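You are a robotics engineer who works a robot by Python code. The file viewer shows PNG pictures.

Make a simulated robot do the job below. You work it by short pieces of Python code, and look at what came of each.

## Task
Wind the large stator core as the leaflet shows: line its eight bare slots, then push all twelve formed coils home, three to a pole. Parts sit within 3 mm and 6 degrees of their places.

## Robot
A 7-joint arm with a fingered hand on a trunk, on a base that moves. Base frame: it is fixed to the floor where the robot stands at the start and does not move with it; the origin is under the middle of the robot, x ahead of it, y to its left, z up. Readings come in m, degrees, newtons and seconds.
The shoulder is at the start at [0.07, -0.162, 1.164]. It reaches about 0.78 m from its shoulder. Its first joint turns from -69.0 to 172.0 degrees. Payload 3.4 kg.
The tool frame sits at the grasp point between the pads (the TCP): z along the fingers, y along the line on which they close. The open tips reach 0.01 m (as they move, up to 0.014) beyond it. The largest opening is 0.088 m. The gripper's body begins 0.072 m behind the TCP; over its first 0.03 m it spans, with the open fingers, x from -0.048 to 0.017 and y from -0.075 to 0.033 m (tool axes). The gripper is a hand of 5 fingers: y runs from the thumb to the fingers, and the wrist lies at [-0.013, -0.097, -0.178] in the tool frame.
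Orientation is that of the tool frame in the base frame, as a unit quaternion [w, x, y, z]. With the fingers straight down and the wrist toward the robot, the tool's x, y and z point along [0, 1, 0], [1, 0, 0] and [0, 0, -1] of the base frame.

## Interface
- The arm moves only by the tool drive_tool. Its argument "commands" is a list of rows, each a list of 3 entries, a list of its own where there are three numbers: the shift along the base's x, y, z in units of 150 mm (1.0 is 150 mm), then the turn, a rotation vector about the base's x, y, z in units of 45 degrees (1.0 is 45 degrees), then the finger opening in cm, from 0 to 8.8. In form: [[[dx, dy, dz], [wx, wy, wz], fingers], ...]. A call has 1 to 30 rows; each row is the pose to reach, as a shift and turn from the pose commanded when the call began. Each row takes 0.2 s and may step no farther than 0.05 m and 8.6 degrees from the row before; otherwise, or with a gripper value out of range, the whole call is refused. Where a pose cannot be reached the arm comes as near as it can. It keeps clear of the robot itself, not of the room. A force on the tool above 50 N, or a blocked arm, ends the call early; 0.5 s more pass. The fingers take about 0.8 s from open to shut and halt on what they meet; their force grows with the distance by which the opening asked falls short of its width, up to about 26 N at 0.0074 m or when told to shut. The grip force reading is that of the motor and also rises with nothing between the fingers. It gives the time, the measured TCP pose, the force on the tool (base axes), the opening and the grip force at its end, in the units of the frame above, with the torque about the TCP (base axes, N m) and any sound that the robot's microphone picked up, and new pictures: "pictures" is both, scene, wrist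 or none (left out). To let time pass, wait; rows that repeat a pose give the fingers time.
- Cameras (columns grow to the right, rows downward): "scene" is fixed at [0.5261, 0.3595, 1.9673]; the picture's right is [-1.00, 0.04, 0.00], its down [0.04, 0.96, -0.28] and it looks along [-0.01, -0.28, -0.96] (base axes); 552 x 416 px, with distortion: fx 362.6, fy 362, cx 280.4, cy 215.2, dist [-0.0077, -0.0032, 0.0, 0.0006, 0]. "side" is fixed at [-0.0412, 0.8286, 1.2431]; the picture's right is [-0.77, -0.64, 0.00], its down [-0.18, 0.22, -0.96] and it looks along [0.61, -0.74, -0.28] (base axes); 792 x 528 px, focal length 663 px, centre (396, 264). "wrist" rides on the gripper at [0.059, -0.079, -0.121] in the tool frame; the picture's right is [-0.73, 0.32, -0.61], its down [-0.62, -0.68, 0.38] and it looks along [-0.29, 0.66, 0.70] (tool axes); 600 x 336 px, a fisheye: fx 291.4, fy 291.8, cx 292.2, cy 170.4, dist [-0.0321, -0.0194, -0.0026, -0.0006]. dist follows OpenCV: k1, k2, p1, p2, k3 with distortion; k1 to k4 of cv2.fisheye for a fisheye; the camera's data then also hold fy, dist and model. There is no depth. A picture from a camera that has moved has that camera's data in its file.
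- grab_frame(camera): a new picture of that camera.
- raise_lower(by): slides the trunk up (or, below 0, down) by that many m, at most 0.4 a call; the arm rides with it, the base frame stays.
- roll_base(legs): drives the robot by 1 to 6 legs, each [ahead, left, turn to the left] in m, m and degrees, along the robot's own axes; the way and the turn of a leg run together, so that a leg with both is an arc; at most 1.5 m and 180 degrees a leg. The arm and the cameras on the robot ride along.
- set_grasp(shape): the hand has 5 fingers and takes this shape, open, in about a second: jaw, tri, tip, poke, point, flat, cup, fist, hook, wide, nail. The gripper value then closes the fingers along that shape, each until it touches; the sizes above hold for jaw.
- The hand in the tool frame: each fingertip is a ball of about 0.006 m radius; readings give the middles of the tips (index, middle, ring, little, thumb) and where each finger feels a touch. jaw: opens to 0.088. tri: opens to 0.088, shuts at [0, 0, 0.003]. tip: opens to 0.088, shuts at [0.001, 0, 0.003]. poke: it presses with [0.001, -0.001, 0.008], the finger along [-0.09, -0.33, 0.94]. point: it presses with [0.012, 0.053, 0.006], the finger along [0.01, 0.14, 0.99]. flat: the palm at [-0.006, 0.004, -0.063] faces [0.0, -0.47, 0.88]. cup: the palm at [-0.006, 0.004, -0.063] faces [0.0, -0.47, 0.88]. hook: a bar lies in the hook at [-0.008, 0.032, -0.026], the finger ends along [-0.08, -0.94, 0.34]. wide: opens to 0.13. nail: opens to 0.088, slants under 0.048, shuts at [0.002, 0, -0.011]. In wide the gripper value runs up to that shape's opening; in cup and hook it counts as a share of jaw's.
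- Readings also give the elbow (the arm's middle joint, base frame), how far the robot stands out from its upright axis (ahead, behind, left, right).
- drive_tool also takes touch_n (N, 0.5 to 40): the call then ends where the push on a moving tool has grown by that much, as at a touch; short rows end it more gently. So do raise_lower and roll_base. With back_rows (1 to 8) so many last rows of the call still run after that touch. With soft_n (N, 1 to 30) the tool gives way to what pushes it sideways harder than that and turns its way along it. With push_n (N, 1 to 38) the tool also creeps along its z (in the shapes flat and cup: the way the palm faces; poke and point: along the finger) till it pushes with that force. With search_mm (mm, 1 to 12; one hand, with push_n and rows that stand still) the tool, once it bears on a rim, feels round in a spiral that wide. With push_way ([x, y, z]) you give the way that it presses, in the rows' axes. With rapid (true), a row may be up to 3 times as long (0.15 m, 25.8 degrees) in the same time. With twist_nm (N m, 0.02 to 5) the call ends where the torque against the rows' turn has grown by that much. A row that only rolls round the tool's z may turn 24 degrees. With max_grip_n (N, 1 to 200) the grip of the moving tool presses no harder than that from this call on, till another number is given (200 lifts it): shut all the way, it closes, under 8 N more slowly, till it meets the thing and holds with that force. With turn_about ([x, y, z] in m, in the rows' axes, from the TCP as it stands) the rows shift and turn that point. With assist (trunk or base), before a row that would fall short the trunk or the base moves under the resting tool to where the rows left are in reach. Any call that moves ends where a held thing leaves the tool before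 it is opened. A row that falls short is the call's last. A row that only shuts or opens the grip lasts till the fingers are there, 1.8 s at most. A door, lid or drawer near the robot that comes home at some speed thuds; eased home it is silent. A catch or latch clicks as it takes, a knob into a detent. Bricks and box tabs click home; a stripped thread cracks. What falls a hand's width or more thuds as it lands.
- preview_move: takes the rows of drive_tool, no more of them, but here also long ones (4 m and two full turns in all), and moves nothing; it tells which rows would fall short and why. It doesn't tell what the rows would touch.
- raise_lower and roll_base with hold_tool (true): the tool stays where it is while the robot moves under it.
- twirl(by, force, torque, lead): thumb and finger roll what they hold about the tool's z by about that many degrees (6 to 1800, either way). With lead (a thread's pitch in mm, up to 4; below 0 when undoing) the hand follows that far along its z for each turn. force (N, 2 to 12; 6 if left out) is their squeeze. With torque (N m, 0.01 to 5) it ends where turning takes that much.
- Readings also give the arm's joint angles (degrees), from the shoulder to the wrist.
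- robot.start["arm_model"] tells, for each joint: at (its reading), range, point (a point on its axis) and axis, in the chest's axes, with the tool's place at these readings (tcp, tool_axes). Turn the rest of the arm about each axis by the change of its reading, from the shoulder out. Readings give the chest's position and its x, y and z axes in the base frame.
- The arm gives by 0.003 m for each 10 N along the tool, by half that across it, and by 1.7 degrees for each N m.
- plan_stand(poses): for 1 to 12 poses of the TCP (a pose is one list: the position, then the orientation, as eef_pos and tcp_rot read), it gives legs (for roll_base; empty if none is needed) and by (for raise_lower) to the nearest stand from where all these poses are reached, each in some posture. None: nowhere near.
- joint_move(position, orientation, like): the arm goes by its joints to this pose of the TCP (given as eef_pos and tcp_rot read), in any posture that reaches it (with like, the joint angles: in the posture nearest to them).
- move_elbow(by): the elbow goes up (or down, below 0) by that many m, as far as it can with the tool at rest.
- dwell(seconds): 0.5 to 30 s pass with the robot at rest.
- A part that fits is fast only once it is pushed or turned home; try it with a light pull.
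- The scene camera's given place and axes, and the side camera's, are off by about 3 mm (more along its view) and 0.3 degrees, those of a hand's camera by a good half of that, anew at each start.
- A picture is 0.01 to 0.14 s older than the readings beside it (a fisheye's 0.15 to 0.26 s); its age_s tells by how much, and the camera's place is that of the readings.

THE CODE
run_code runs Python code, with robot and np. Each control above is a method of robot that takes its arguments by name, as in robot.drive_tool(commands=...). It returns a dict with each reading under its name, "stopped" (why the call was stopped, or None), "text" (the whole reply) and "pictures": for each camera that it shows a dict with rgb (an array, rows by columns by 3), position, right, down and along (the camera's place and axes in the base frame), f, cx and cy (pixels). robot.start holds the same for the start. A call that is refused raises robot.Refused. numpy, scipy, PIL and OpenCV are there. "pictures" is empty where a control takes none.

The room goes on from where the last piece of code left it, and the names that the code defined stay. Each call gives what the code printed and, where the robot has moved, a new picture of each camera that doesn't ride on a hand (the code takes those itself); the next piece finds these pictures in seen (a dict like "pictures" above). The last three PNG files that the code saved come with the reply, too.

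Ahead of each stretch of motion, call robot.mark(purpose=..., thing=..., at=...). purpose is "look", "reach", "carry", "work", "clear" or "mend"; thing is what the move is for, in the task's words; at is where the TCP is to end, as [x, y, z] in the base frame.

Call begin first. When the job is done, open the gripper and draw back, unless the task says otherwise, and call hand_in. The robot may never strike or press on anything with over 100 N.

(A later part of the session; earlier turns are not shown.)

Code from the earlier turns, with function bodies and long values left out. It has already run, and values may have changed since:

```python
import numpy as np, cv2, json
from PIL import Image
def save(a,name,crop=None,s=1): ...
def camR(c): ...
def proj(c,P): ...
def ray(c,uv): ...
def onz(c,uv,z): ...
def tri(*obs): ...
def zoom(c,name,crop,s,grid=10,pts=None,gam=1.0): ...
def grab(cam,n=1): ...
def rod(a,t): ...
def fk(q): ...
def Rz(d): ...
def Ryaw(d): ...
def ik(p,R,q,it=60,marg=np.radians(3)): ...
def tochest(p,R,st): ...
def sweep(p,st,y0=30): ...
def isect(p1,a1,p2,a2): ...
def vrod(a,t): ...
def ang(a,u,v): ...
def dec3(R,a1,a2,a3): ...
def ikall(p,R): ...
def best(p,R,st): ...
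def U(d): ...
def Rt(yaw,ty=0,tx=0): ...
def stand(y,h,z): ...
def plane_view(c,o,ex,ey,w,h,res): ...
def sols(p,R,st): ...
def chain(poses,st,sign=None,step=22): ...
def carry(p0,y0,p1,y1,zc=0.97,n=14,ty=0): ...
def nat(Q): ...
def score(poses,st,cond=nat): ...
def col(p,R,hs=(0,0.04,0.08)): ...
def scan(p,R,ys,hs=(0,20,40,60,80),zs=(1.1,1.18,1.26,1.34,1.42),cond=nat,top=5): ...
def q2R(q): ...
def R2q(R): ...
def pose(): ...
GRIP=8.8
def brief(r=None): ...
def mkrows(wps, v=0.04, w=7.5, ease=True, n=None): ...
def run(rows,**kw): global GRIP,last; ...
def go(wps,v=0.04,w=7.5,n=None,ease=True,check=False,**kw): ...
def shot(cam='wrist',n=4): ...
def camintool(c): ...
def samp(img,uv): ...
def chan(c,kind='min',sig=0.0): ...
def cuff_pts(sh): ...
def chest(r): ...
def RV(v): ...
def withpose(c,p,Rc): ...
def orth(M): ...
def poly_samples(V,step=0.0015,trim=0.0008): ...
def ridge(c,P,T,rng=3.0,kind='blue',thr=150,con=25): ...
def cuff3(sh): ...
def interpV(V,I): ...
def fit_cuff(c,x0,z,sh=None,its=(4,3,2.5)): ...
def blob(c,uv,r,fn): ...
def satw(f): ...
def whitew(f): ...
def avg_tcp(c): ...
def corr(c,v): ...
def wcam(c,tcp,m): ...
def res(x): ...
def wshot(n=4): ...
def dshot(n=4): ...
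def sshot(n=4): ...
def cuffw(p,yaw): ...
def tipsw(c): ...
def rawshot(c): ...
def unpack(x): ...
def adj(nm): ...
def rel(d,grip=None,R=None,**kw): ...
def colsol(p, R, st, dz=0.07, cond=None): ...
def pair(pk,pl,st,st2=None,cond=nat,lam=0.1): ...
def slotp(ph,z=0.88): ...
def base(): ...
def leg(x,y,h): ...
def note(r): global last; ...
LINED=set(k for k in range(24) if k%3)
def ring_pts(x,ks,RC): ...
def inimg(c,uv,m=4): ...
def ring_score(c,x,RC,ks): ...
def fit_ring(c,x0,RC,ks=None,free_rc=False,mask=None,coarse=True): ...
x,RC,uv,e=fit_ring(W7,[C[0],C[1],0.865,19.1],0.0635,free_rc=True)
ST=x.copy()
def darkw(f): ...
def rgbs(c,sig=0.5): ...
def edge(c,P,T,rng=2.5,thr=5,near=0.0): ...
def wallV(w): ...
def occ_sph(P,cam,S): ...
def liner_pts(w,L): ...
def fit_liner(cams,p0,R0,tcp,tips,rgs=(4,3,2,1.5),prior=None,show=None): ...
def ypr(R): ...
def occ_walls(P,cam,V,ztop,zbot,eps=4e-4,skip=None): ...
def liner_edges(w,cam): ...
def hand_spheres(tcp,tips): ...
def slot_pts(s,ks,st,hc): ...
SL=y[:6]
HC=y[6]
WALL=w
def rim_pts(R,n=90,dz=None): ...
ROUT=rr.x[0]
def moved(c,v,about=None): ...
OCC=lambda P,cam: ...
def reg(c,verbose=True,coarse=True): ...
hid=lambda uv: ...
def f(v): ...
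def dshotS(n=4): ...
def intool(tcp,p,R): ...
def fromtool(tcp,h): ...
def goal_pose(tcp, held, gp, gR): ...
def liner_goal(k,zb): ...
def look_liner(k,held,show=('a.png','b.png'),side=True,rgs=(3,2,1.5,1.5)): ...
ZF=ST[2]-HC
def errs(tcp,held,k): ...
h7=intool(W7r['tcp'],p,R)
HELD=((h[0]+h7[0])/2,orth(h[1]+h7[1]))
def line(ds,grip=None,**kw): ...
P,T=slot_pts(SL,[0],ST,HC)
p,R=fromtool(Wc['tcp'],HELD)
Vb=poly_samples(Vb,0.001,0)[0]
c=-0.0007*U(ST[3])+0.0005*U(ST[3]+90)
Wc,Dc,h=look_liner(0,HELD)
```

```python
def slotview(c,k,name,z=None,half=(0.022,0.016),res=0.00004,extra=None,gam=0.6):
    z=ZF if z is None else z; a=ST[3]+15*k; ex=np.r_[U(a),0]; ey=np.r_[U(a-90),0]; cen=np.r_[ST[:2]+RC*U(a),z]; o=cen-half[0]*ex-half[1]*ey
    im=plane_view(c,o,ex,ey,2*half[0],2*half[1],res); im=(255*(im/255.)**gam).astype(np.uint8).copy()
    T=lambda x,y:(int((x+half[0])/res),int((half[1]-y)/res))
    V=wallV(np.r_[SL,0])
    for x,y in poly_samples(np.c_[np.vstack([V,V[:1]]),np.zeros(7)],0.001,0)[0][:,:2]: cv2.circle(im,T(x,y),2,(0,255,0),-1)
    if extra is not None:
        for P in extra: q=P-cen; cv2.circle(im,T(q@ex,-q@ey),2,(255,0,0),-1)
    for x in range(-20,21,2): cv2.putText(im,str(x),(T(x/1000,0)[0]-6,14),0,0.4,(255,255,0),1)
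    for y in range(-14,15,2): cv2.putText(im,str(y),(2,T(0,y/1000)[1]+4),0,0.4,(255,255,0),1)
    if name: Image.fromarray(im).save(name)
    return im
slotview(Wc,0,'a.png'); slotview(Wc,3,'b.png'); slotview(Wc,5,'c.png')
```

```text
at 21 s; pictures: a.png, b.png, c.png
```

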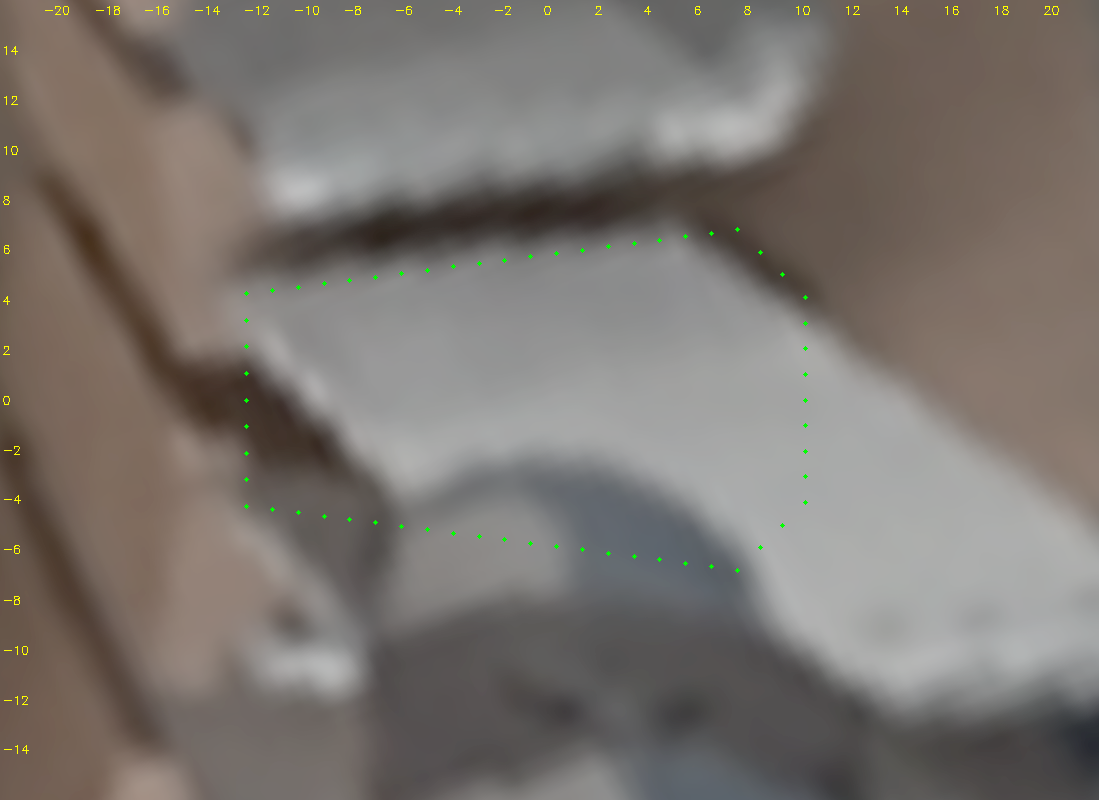

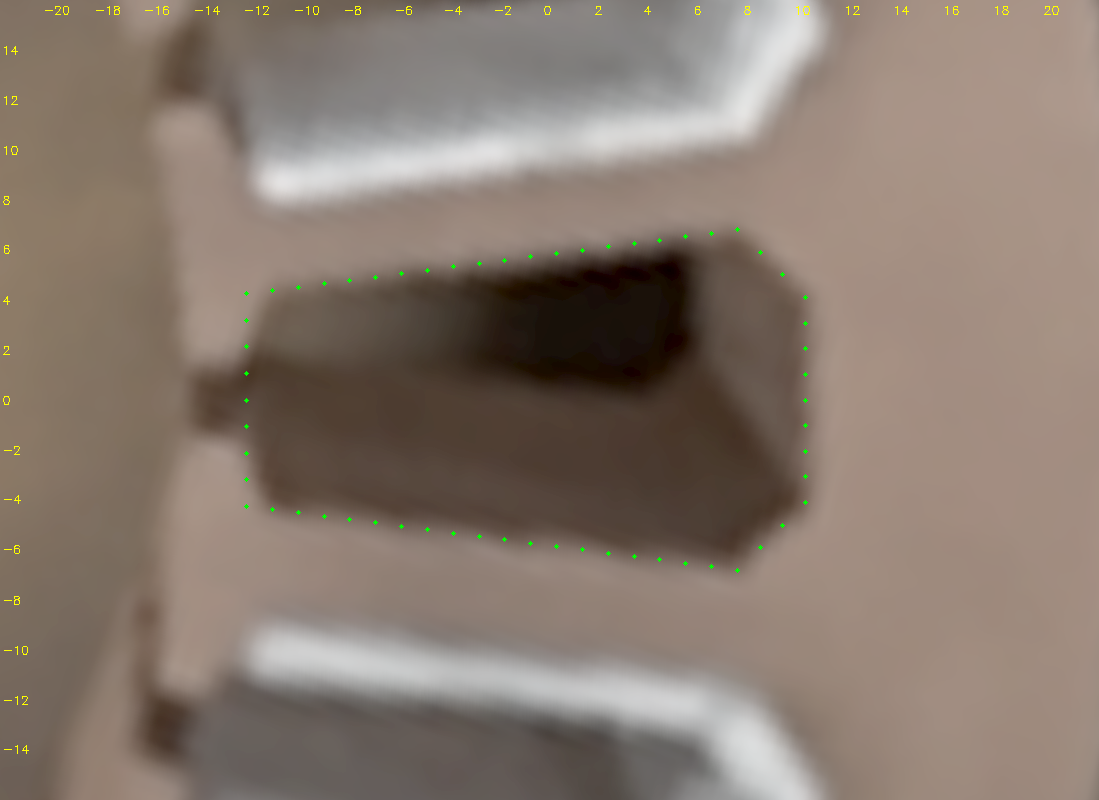

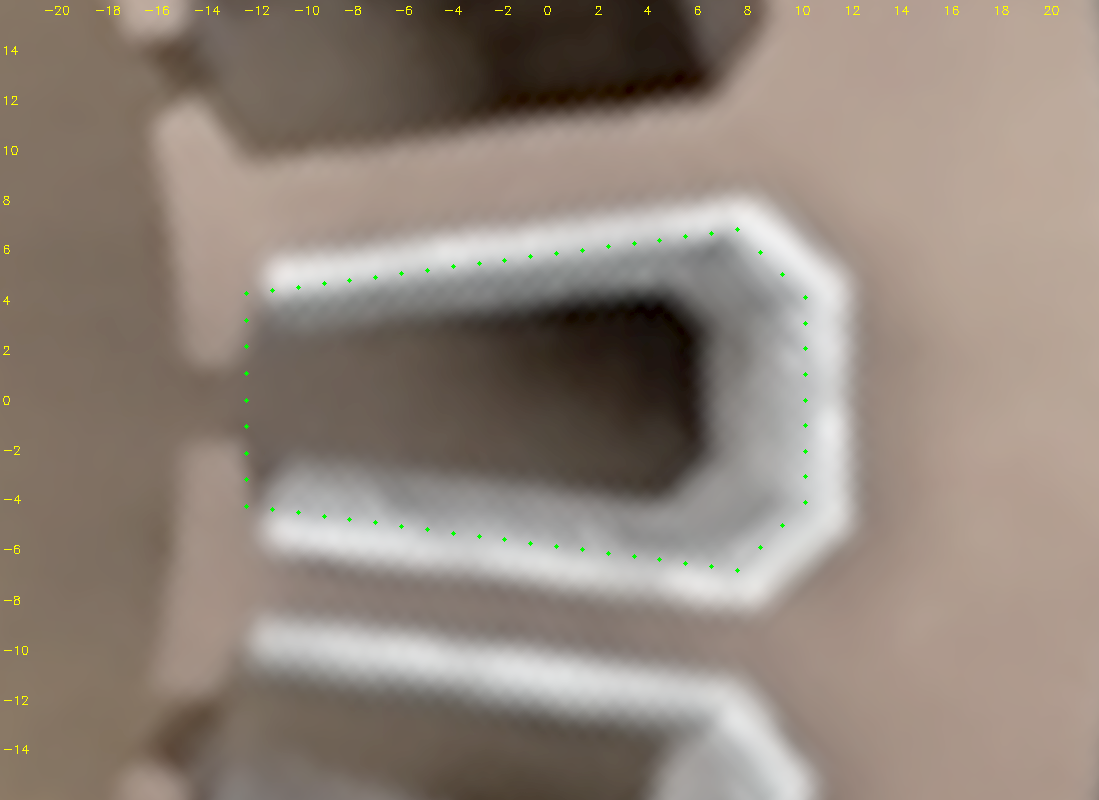

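```python
SL[0]=-0.0114; SL[1]=0.0043
def liner_goal(k,zb): return np.r_[ST[:2]+(RC+0.0006)*U(ST[3]+15*k),zb+WALL[6]],Rz(ST[3]+15*k)
Wc['zmin']=ZF-0.004; Dc['zmin']=ZF+0.006
p,R=fromtool(Wc['tcp'],h); p=p+(Wc['position']-p)/np.linalg.norm(Wc['position']-p)*0.005
def pri(pn,Rn): return np.array([((pn+Rn@[WALL[0],0,-WALL[6]])[2]-ZF+0.0002)/0.0001])
p,R,e,n=fit_liner([Wc],p,R,Wc['tcp'],Wc['tips'],rgs=(3,2,1.5,1.5),prior=pri); hA=intool(Wc['tcp'],p,R); print(e,n,hA[0]); errs(Wc['tcp'],hA,0)
p,R,e,n=fit_liner([Wc,Dc],p,R,Wc['tcp'],Wc['tips'],rgs=(2,1.5,1.5),prior=pri,show=('a.png','b.png')); hB=intool(Wc['tcp'],p,R); print(e,n,hB[0]); errs(Wc['tcp'],hB,0)
p,R,e,n=fit_liner([Wc,Dc],p,R,Wc['tcp'],Wc['tips'],rgs=(2,1.5,1.5)); hC=intool(Wc['tcp'],p,R); print(e,n,hC[0]); errs(Wc['tcp'],hC,0)
```

```text
0.21044862611622617 [44, 16] [ 0.0003 -0.0053 -0.0108]
bottom err (rad,tan) mm [-2.28  0.44] above face -1.0 ypr [-0.1  3.9 -0. ]
0.28570001376160475 [45, 18, 27, 8] [ 0.0005 -0.0052 -0.0108]
bottom err (rad,tan) mm [-2.3   0.41] above face -1.0 ypr [-0.7  4.  -0.4]
0.20008659866990608 [44, 16, 27, 11] [ 0.     -0.0044 -0.0099]
bottom err (rad,tan) mm [-2.1   0.16] above face -2.0 ypr [-0.   4.6  0.1]
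at 21 s; pictures: a.png, b.png
```

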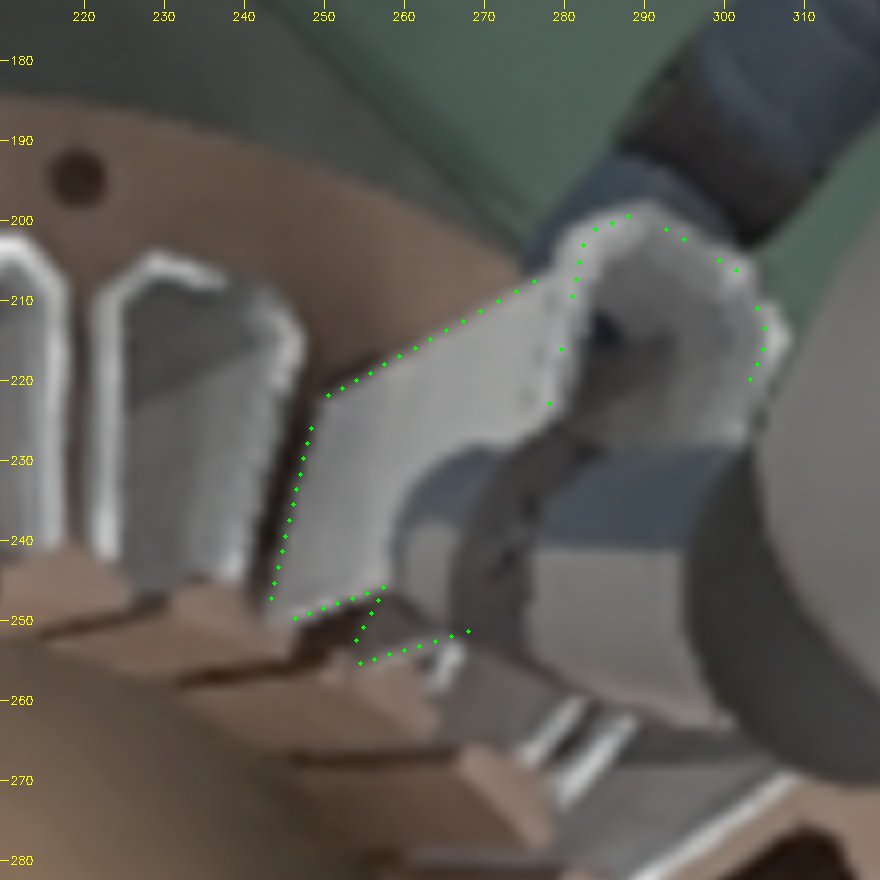

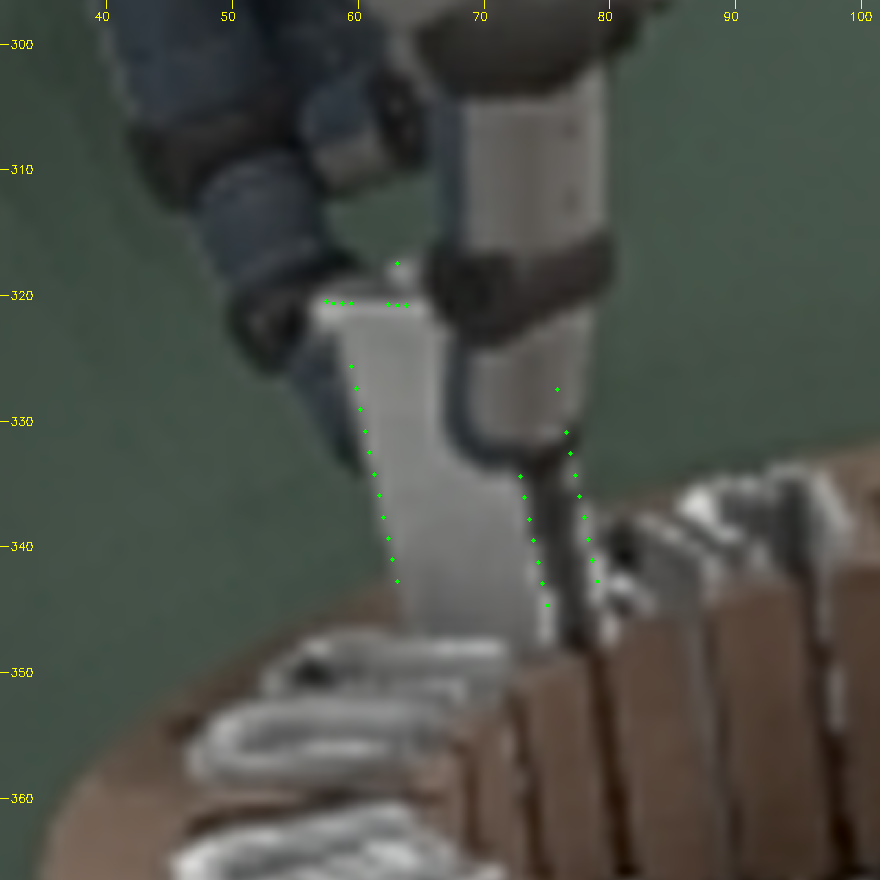

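```python
HELD=((hB[0]+hC[0])/2,orth(hB[1]+hC[1]))
robot.mark(purpose='mend',thing='slot liner',at=[0.867,0.453,0.893])
gp,gR=goal_pose(Wc['tcp'],HELD,*liner_goal(0,ZF+0.0015)); p0=pose()[0]; print(gp-p0)
go([(p0+[0,0,0.003],None,None),(gp+[0,0,0.0008],gR,None)],n=3,ease=False)
def look_liner(k,held,show=('a.png','b.png'),side=True,rgs=(3,2,1.5,1.5),zw=-0.003):
    Wc=reg(wshot(6)); Dc=dshotS(6); p,R=fromtool(Wc['tcp'],held)
    Wc['zmin']=ZF+zw; Dc['zmin']=ZF+0.006
    p,R,e,n=fit_liner([Wc,Dc] if side else [Wc],p,R,Wc['tcp'],Wc['tips'],rgs=rgs,show=show)
    h=intool(Wc['tcp'],p,R); errs(Wc['tcp'],h,k); print('   fit',round(e,2),n,'in tool',np.round(h[0]*1000,1),'tcp',Wc['tcp'][0])
    return Wc,Dc,h
Wc,Dc,h=look_liner(0,HELD); errs(Wc['tcp'],HELD,0); slotview(Wc,0,'c.png');
```

```text
[-0.0001 -0.0004  0.0034]
t 21.8 pos [0.8667 0.4533 0.8931] yaw 12.4 F [-0.4, 0.2, -0.8] T [0.02, 0.0, 0.02] w 0.0098 ff 3.2 stop None
    touch: [[-0.0002, 0.0073, 0.0029], -, -, -, [-0.0001, -0.0151, 0.0078]] | joints allow a turn about the tool's z of: [60.0, -10.0]
reg [ 1.9 -2.2 -2.2] [-0.01  0.13  0.09] 172 33 0.1
bottom err (rad,tan) mm [ 1.97 -4.71] above face -4.8 ypr [ 2.8  2.1 -0.8]
   fit 0.18 [25, 10, 23, 3] in tool [-1.8 -0.3 -7.9] tcp [0.8677 0.4513 0.8899]
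bottom err (rad,tan) mm [-0.71 -1.63] above face -1.9 ypr [ 0.1  0.2 -0. ]
at 22 s; pictures: scene, side, a.png, b.png, c.png
```

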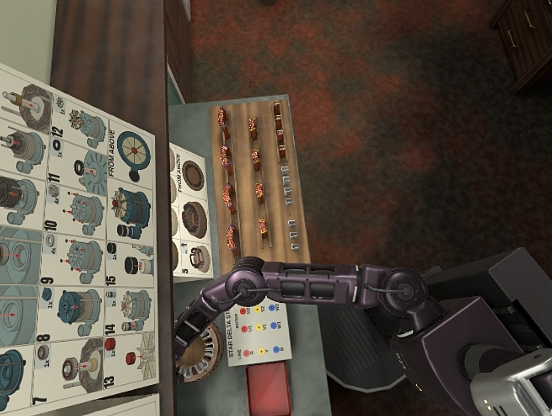

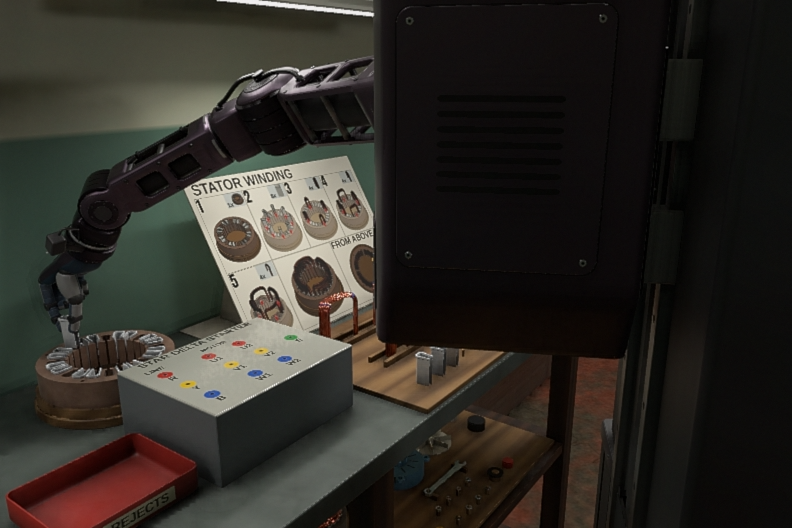

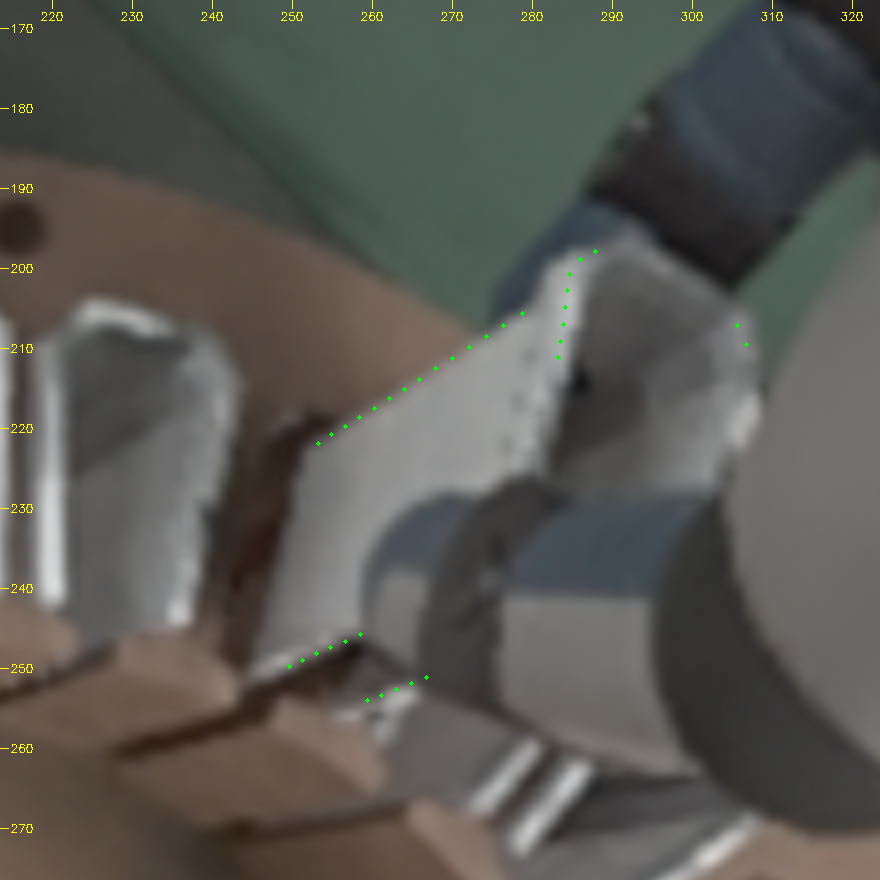

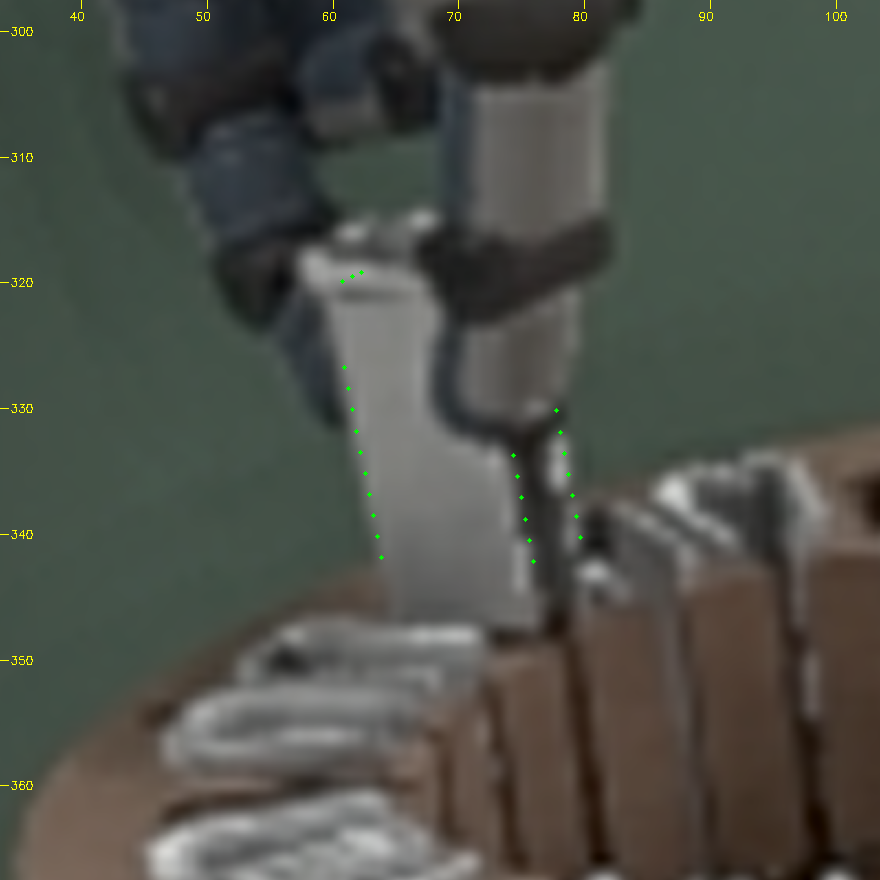

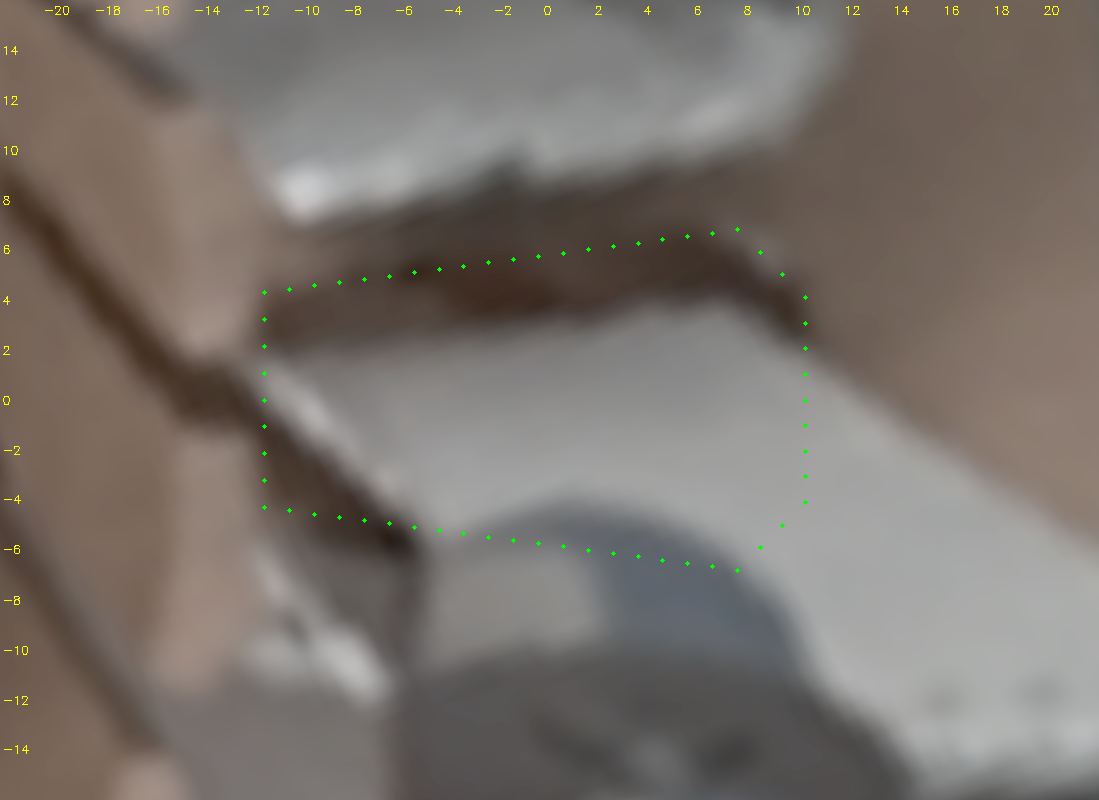

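```python
print(Wc['age_s'],Dc['age_s'])
Wa=reg(wshot(2)); print(Wa['tcp'][0],Wa['age_s'])
note(robot.dwell(seconds=0.5))
Wb=reg(wshot(6)); print(Wb['tcp'][0],Wb['age_s']); print(np.abs(Wb['f32']-Wc['f32']).mean(),np.abs(Wa['f32']-Wc['f32']).mean())
slotview(Wb,0,'c.png');
```

```text
0.219 0.045
reg [ 1.8 -2.2 -2.2] [0.01 0.09 0.09] 173 33 0.1
[0.8677 0.4513 0.89  ] 0.219
t 22.3 pos [0.8667 0.4534 0.8931] yaw 12.4 F [0.3, -0.1, 0.4] T [-0.06, 0.0, -0.02] w 0.0098 ff 3.8 stop None
    mean force: [0.12, 0.18, 0.05] | touch: [[-0.0001, 0.0078, 0.0031], -, -, -, [-0.0002, -0.0143, 0.0073]]
reg [ 2.4 -1.2 -2. ] [-0.1  -0.05 -0.01] 172 32 0.1
[0.8685 0.452  0.8904] 0.228
3.787919 1.2010237
at 22 s; pictures: scene, side, c.png
```

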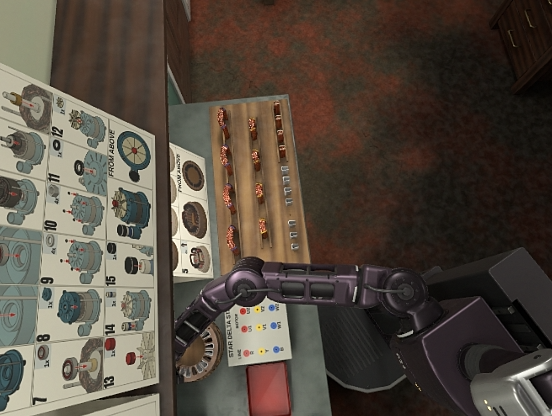

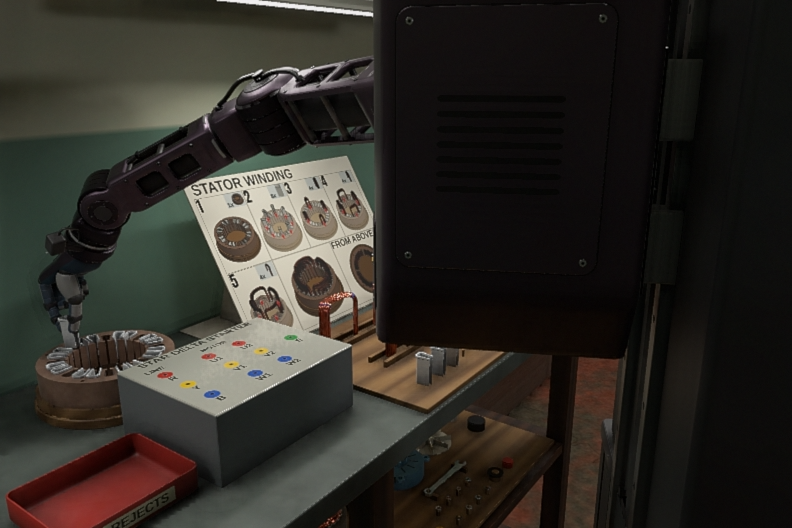

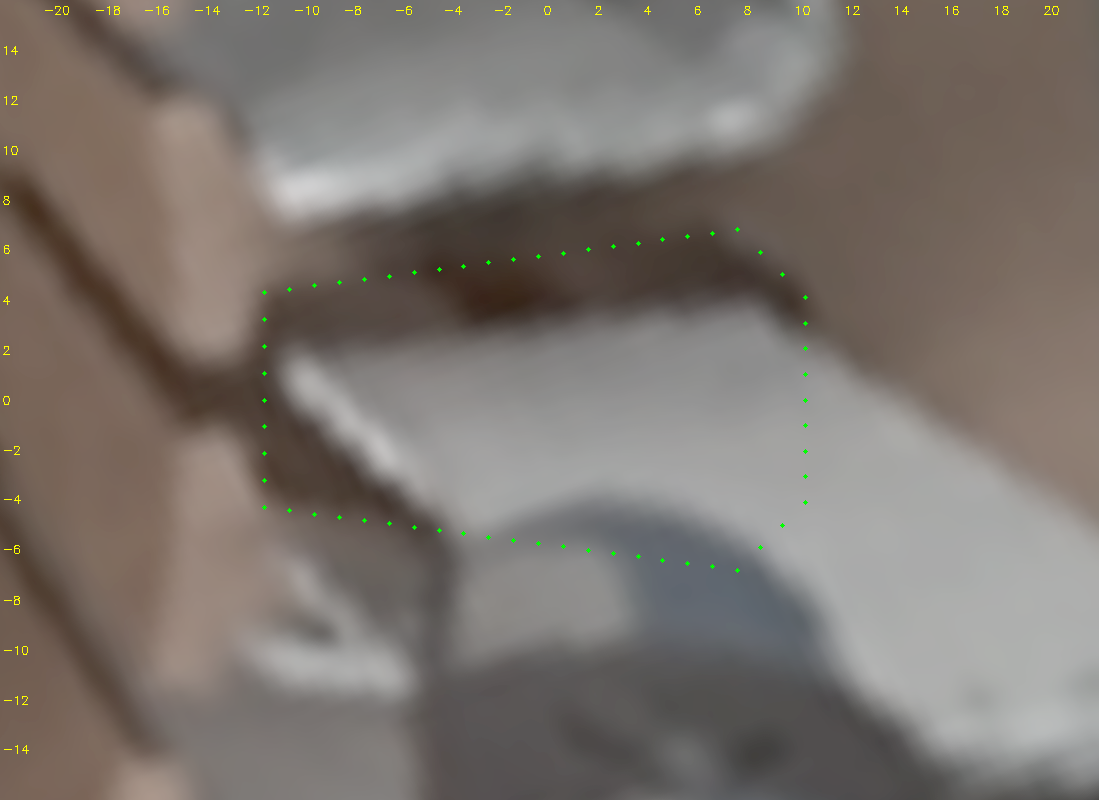

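```python
Wc=Wb; Dc=dshotS(8); Wc['zmin']=ZF-0.01; Dc['zmin']=ZF+0.006
p,R=fromtool(Wc['tcp'],HELD); 
p=p+[0,0,0.003]
p1,R1,e,n=fit_liner([Wc],p,R,Wc['tcp'],Wc['tips'],rgs=(4,3,2,1.5,1.5)); h1=intool(Wc['tcp'],p1,R1); print(e,n,h1[0]); errs(Wc['tcp'],h1,0)
p2,R2,e,n=fit_liner([Wc,Dc],p1,R1,Wc['tcp'],Wc['tips'],rgs=(3,2,1.5,1.5),show=('a.png','b.png')); h2=intool(Wc['tcp'],p2,R2); print(e,n,h2[0]); errs(Wc['tcp'],h2,0)
```

```text
0.10627085604146155 [41, 12] [ 0.0017 -0.006  -0.0148]
bottom err (rad,tan) mm [-1.08 -1.48] above face 3.2 ypr [-1.3  0.8 -2.1]
0.16260700279736978 [40, 14, 28, 12] [ 0.0004 -0.0038 -0.0119]
bottom err (rad,tan) mm [ 0.12 -2.42] above face 0.1 ypr [-0.5  1.8 -1.5]
at 22 s; pictures: a.png, b.png
```

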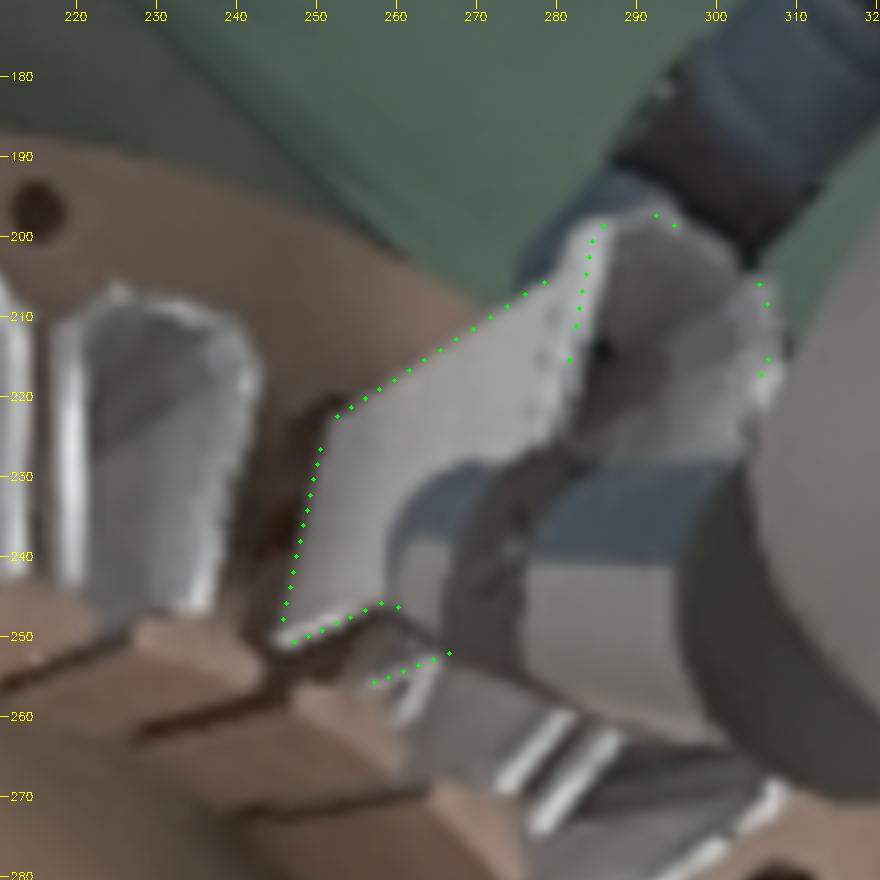

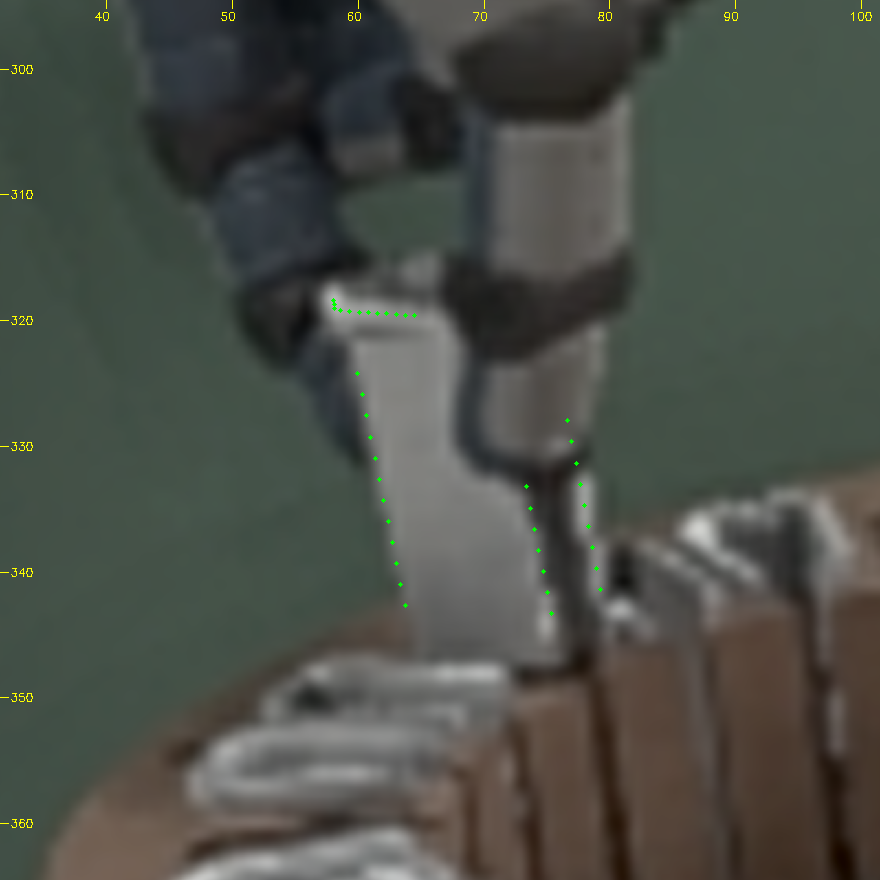

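```python
for hh in (h1,h2):
    p,R=fromtool(Wc['tcp'],hh); print(proj(Dc,np.c_[wallV(WALL),np.full(6,-WALL[6])]@R.T+p)[:2].ravel())
print(np.round(Dc['f32'][343:352,72:76].mean((1,2))))
def mix(a,b,t): return a[0]*(1-t)+b[0]*t,orth(a[1]*(1-t)+b[1]*t)
HELD=mix(h2,h1,0.35); errs(Wc['tcp'],HELD,0)
gp,gR=goal_pose(Wc['tcp'],HELD,*liner_goal(0,ZF+0.0015)); p0=pose()[0]; print(gp-p0)
def hold(rows,n=3): return rows+[rows[-1]]*n
run(hold(mkrows([(gp,gR,None)],n=2)))
Wc,Dc,h=look_liner(0,HELD,zw=-0.01); errs(Wc['tcp'],HELD,0); slotview(Wc,0,'c.png');
```

```text
[ 75.9169 346.6765  64.6745 345.6456]
[ 76.1718 348.1347  64.8637 347.3582]
[88. 94. 86. 76. 68. 38. 49. 74. 66.]
bottom err (rad,tan) mm [-0.3  -2.09] above face 1.2 ypr [-0.8  1.4 -1.7]
[-0.0008  0.001   0.0005]
t 23.3 pos [0.8657 0.4548 0.8933] yaw 13.2 F [1.2, 0.2, 0.5] T [-0.02, 0.01, 0.01] w 0.0098 ff 3.6 stop None
    mean force: [-0.03, -0.09, -0.29] | touch: [[0.0001, 0.0075, 0.0034], -, -, -, [-0.0007, -0.0139, 0.0066]] | joints allow a turn about the tool's z of: [60.0, 0.0]
reg [ 1.8 -1.3 -2.2] [-0.09 -0.02 -0.01] 176 32 0.1
bottom err (rad,tan) mm [-0.14 -0.61] above face 0.8 ypr [-1.1  0.4 -0. ]
   fit 0.13 [44, 10, 27, 14] in tool [  0.4  -3.7 -11.9] tcp [0.867  0.4527 0.8913]
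bottom err (rad,tan) mm [-0.81 -0.28] above face 1.9 ypr [-0.   0.2 -0.2]
at 23 s; pictures: scene, side, a.png, b.png, c.png
```

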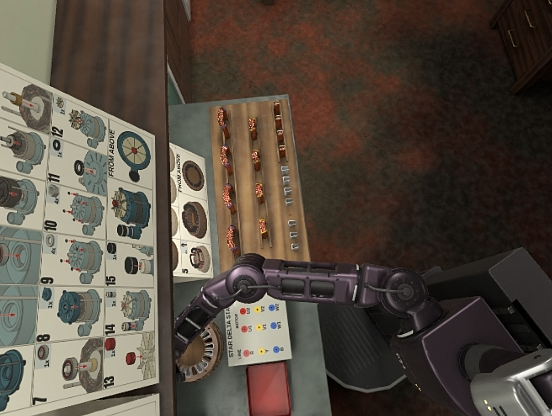

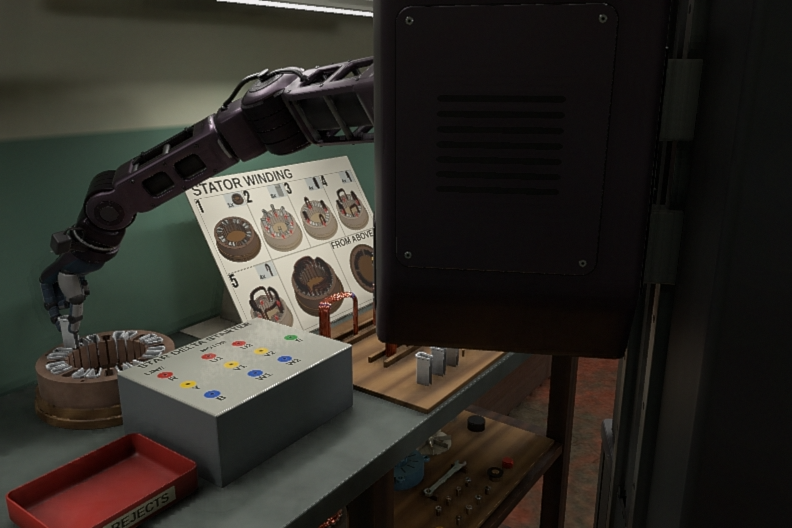

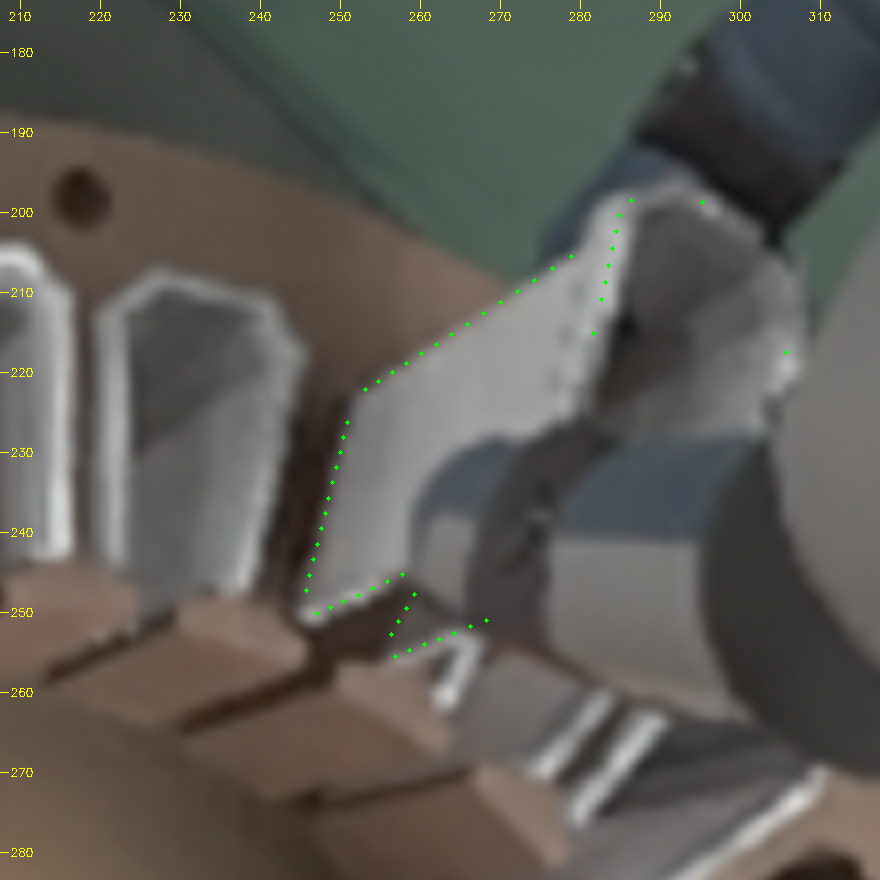

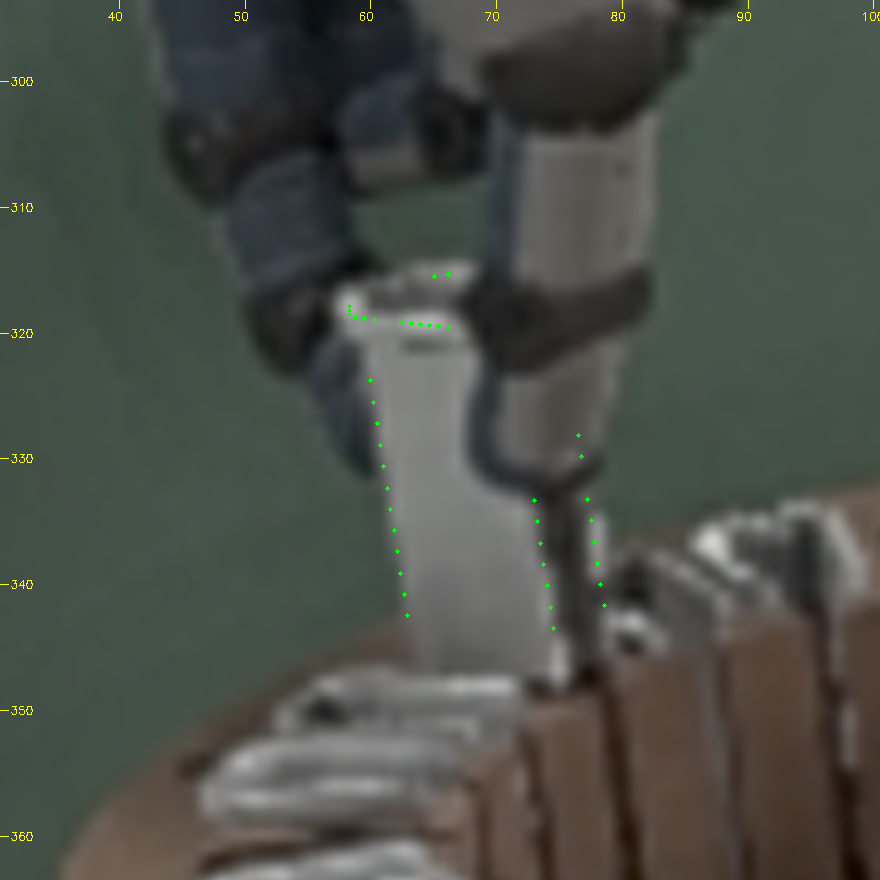

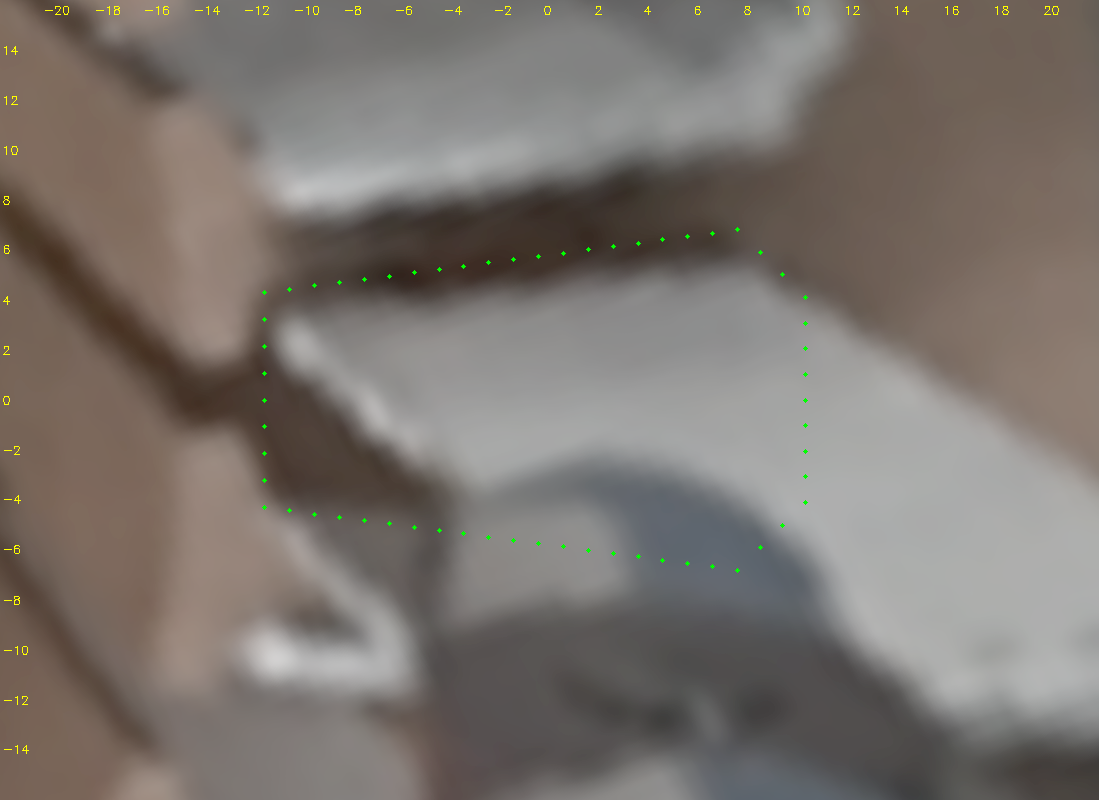

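```python
HELD=mix(h,HELD,0.5)
robot.mark(purpose='carry',thing='slot liner',at=[0.866,0.455,0.868])
c=0.0006*U(ST[3])+0.00045*U(ST[3]+90)
line([np.r_[c,-z] for z in (0.0,0.0005,0.002,0.0035,0.005,0.007,0.010,0.013,0.013,0.013)],touch_n=2.5)
Wc=reg(wshot(4)); errs(Wc['tcp'],HELD,0); slotview(Wc,0,'c.png'); Dc=dshotS(4); zoom(Dc,'b.png',(40,300,110,370),12,gam=0.7)
```

```text
t 25.7 pos [0.8656 0.4542 0.8811] yaw 13.4 F [0.2, -0.5, -0.8] T [0.02, 0.0, -0.01] w 0.0106 ff 3.6 stop None
    mean force: [0.05, -0.47, 0.13] | touch: [[0.0003, 0.0052, 0.0036], -, -, -, [-0.0003, -0.0154, 0.0072]] | joints allow a turn about the tool's z of: [60.0, 0.0]
reg [ 2.1 -0.7 -2.9] [-0.02  0.01 -0.1 ] 151 28 0.1
bottom err (rad,tan) mm [-0.33  0.67] above face -11.4 ypr [-0.6  0.2 -0.1]
at 26 s; pictures: scene, side, c.png, b.png
```

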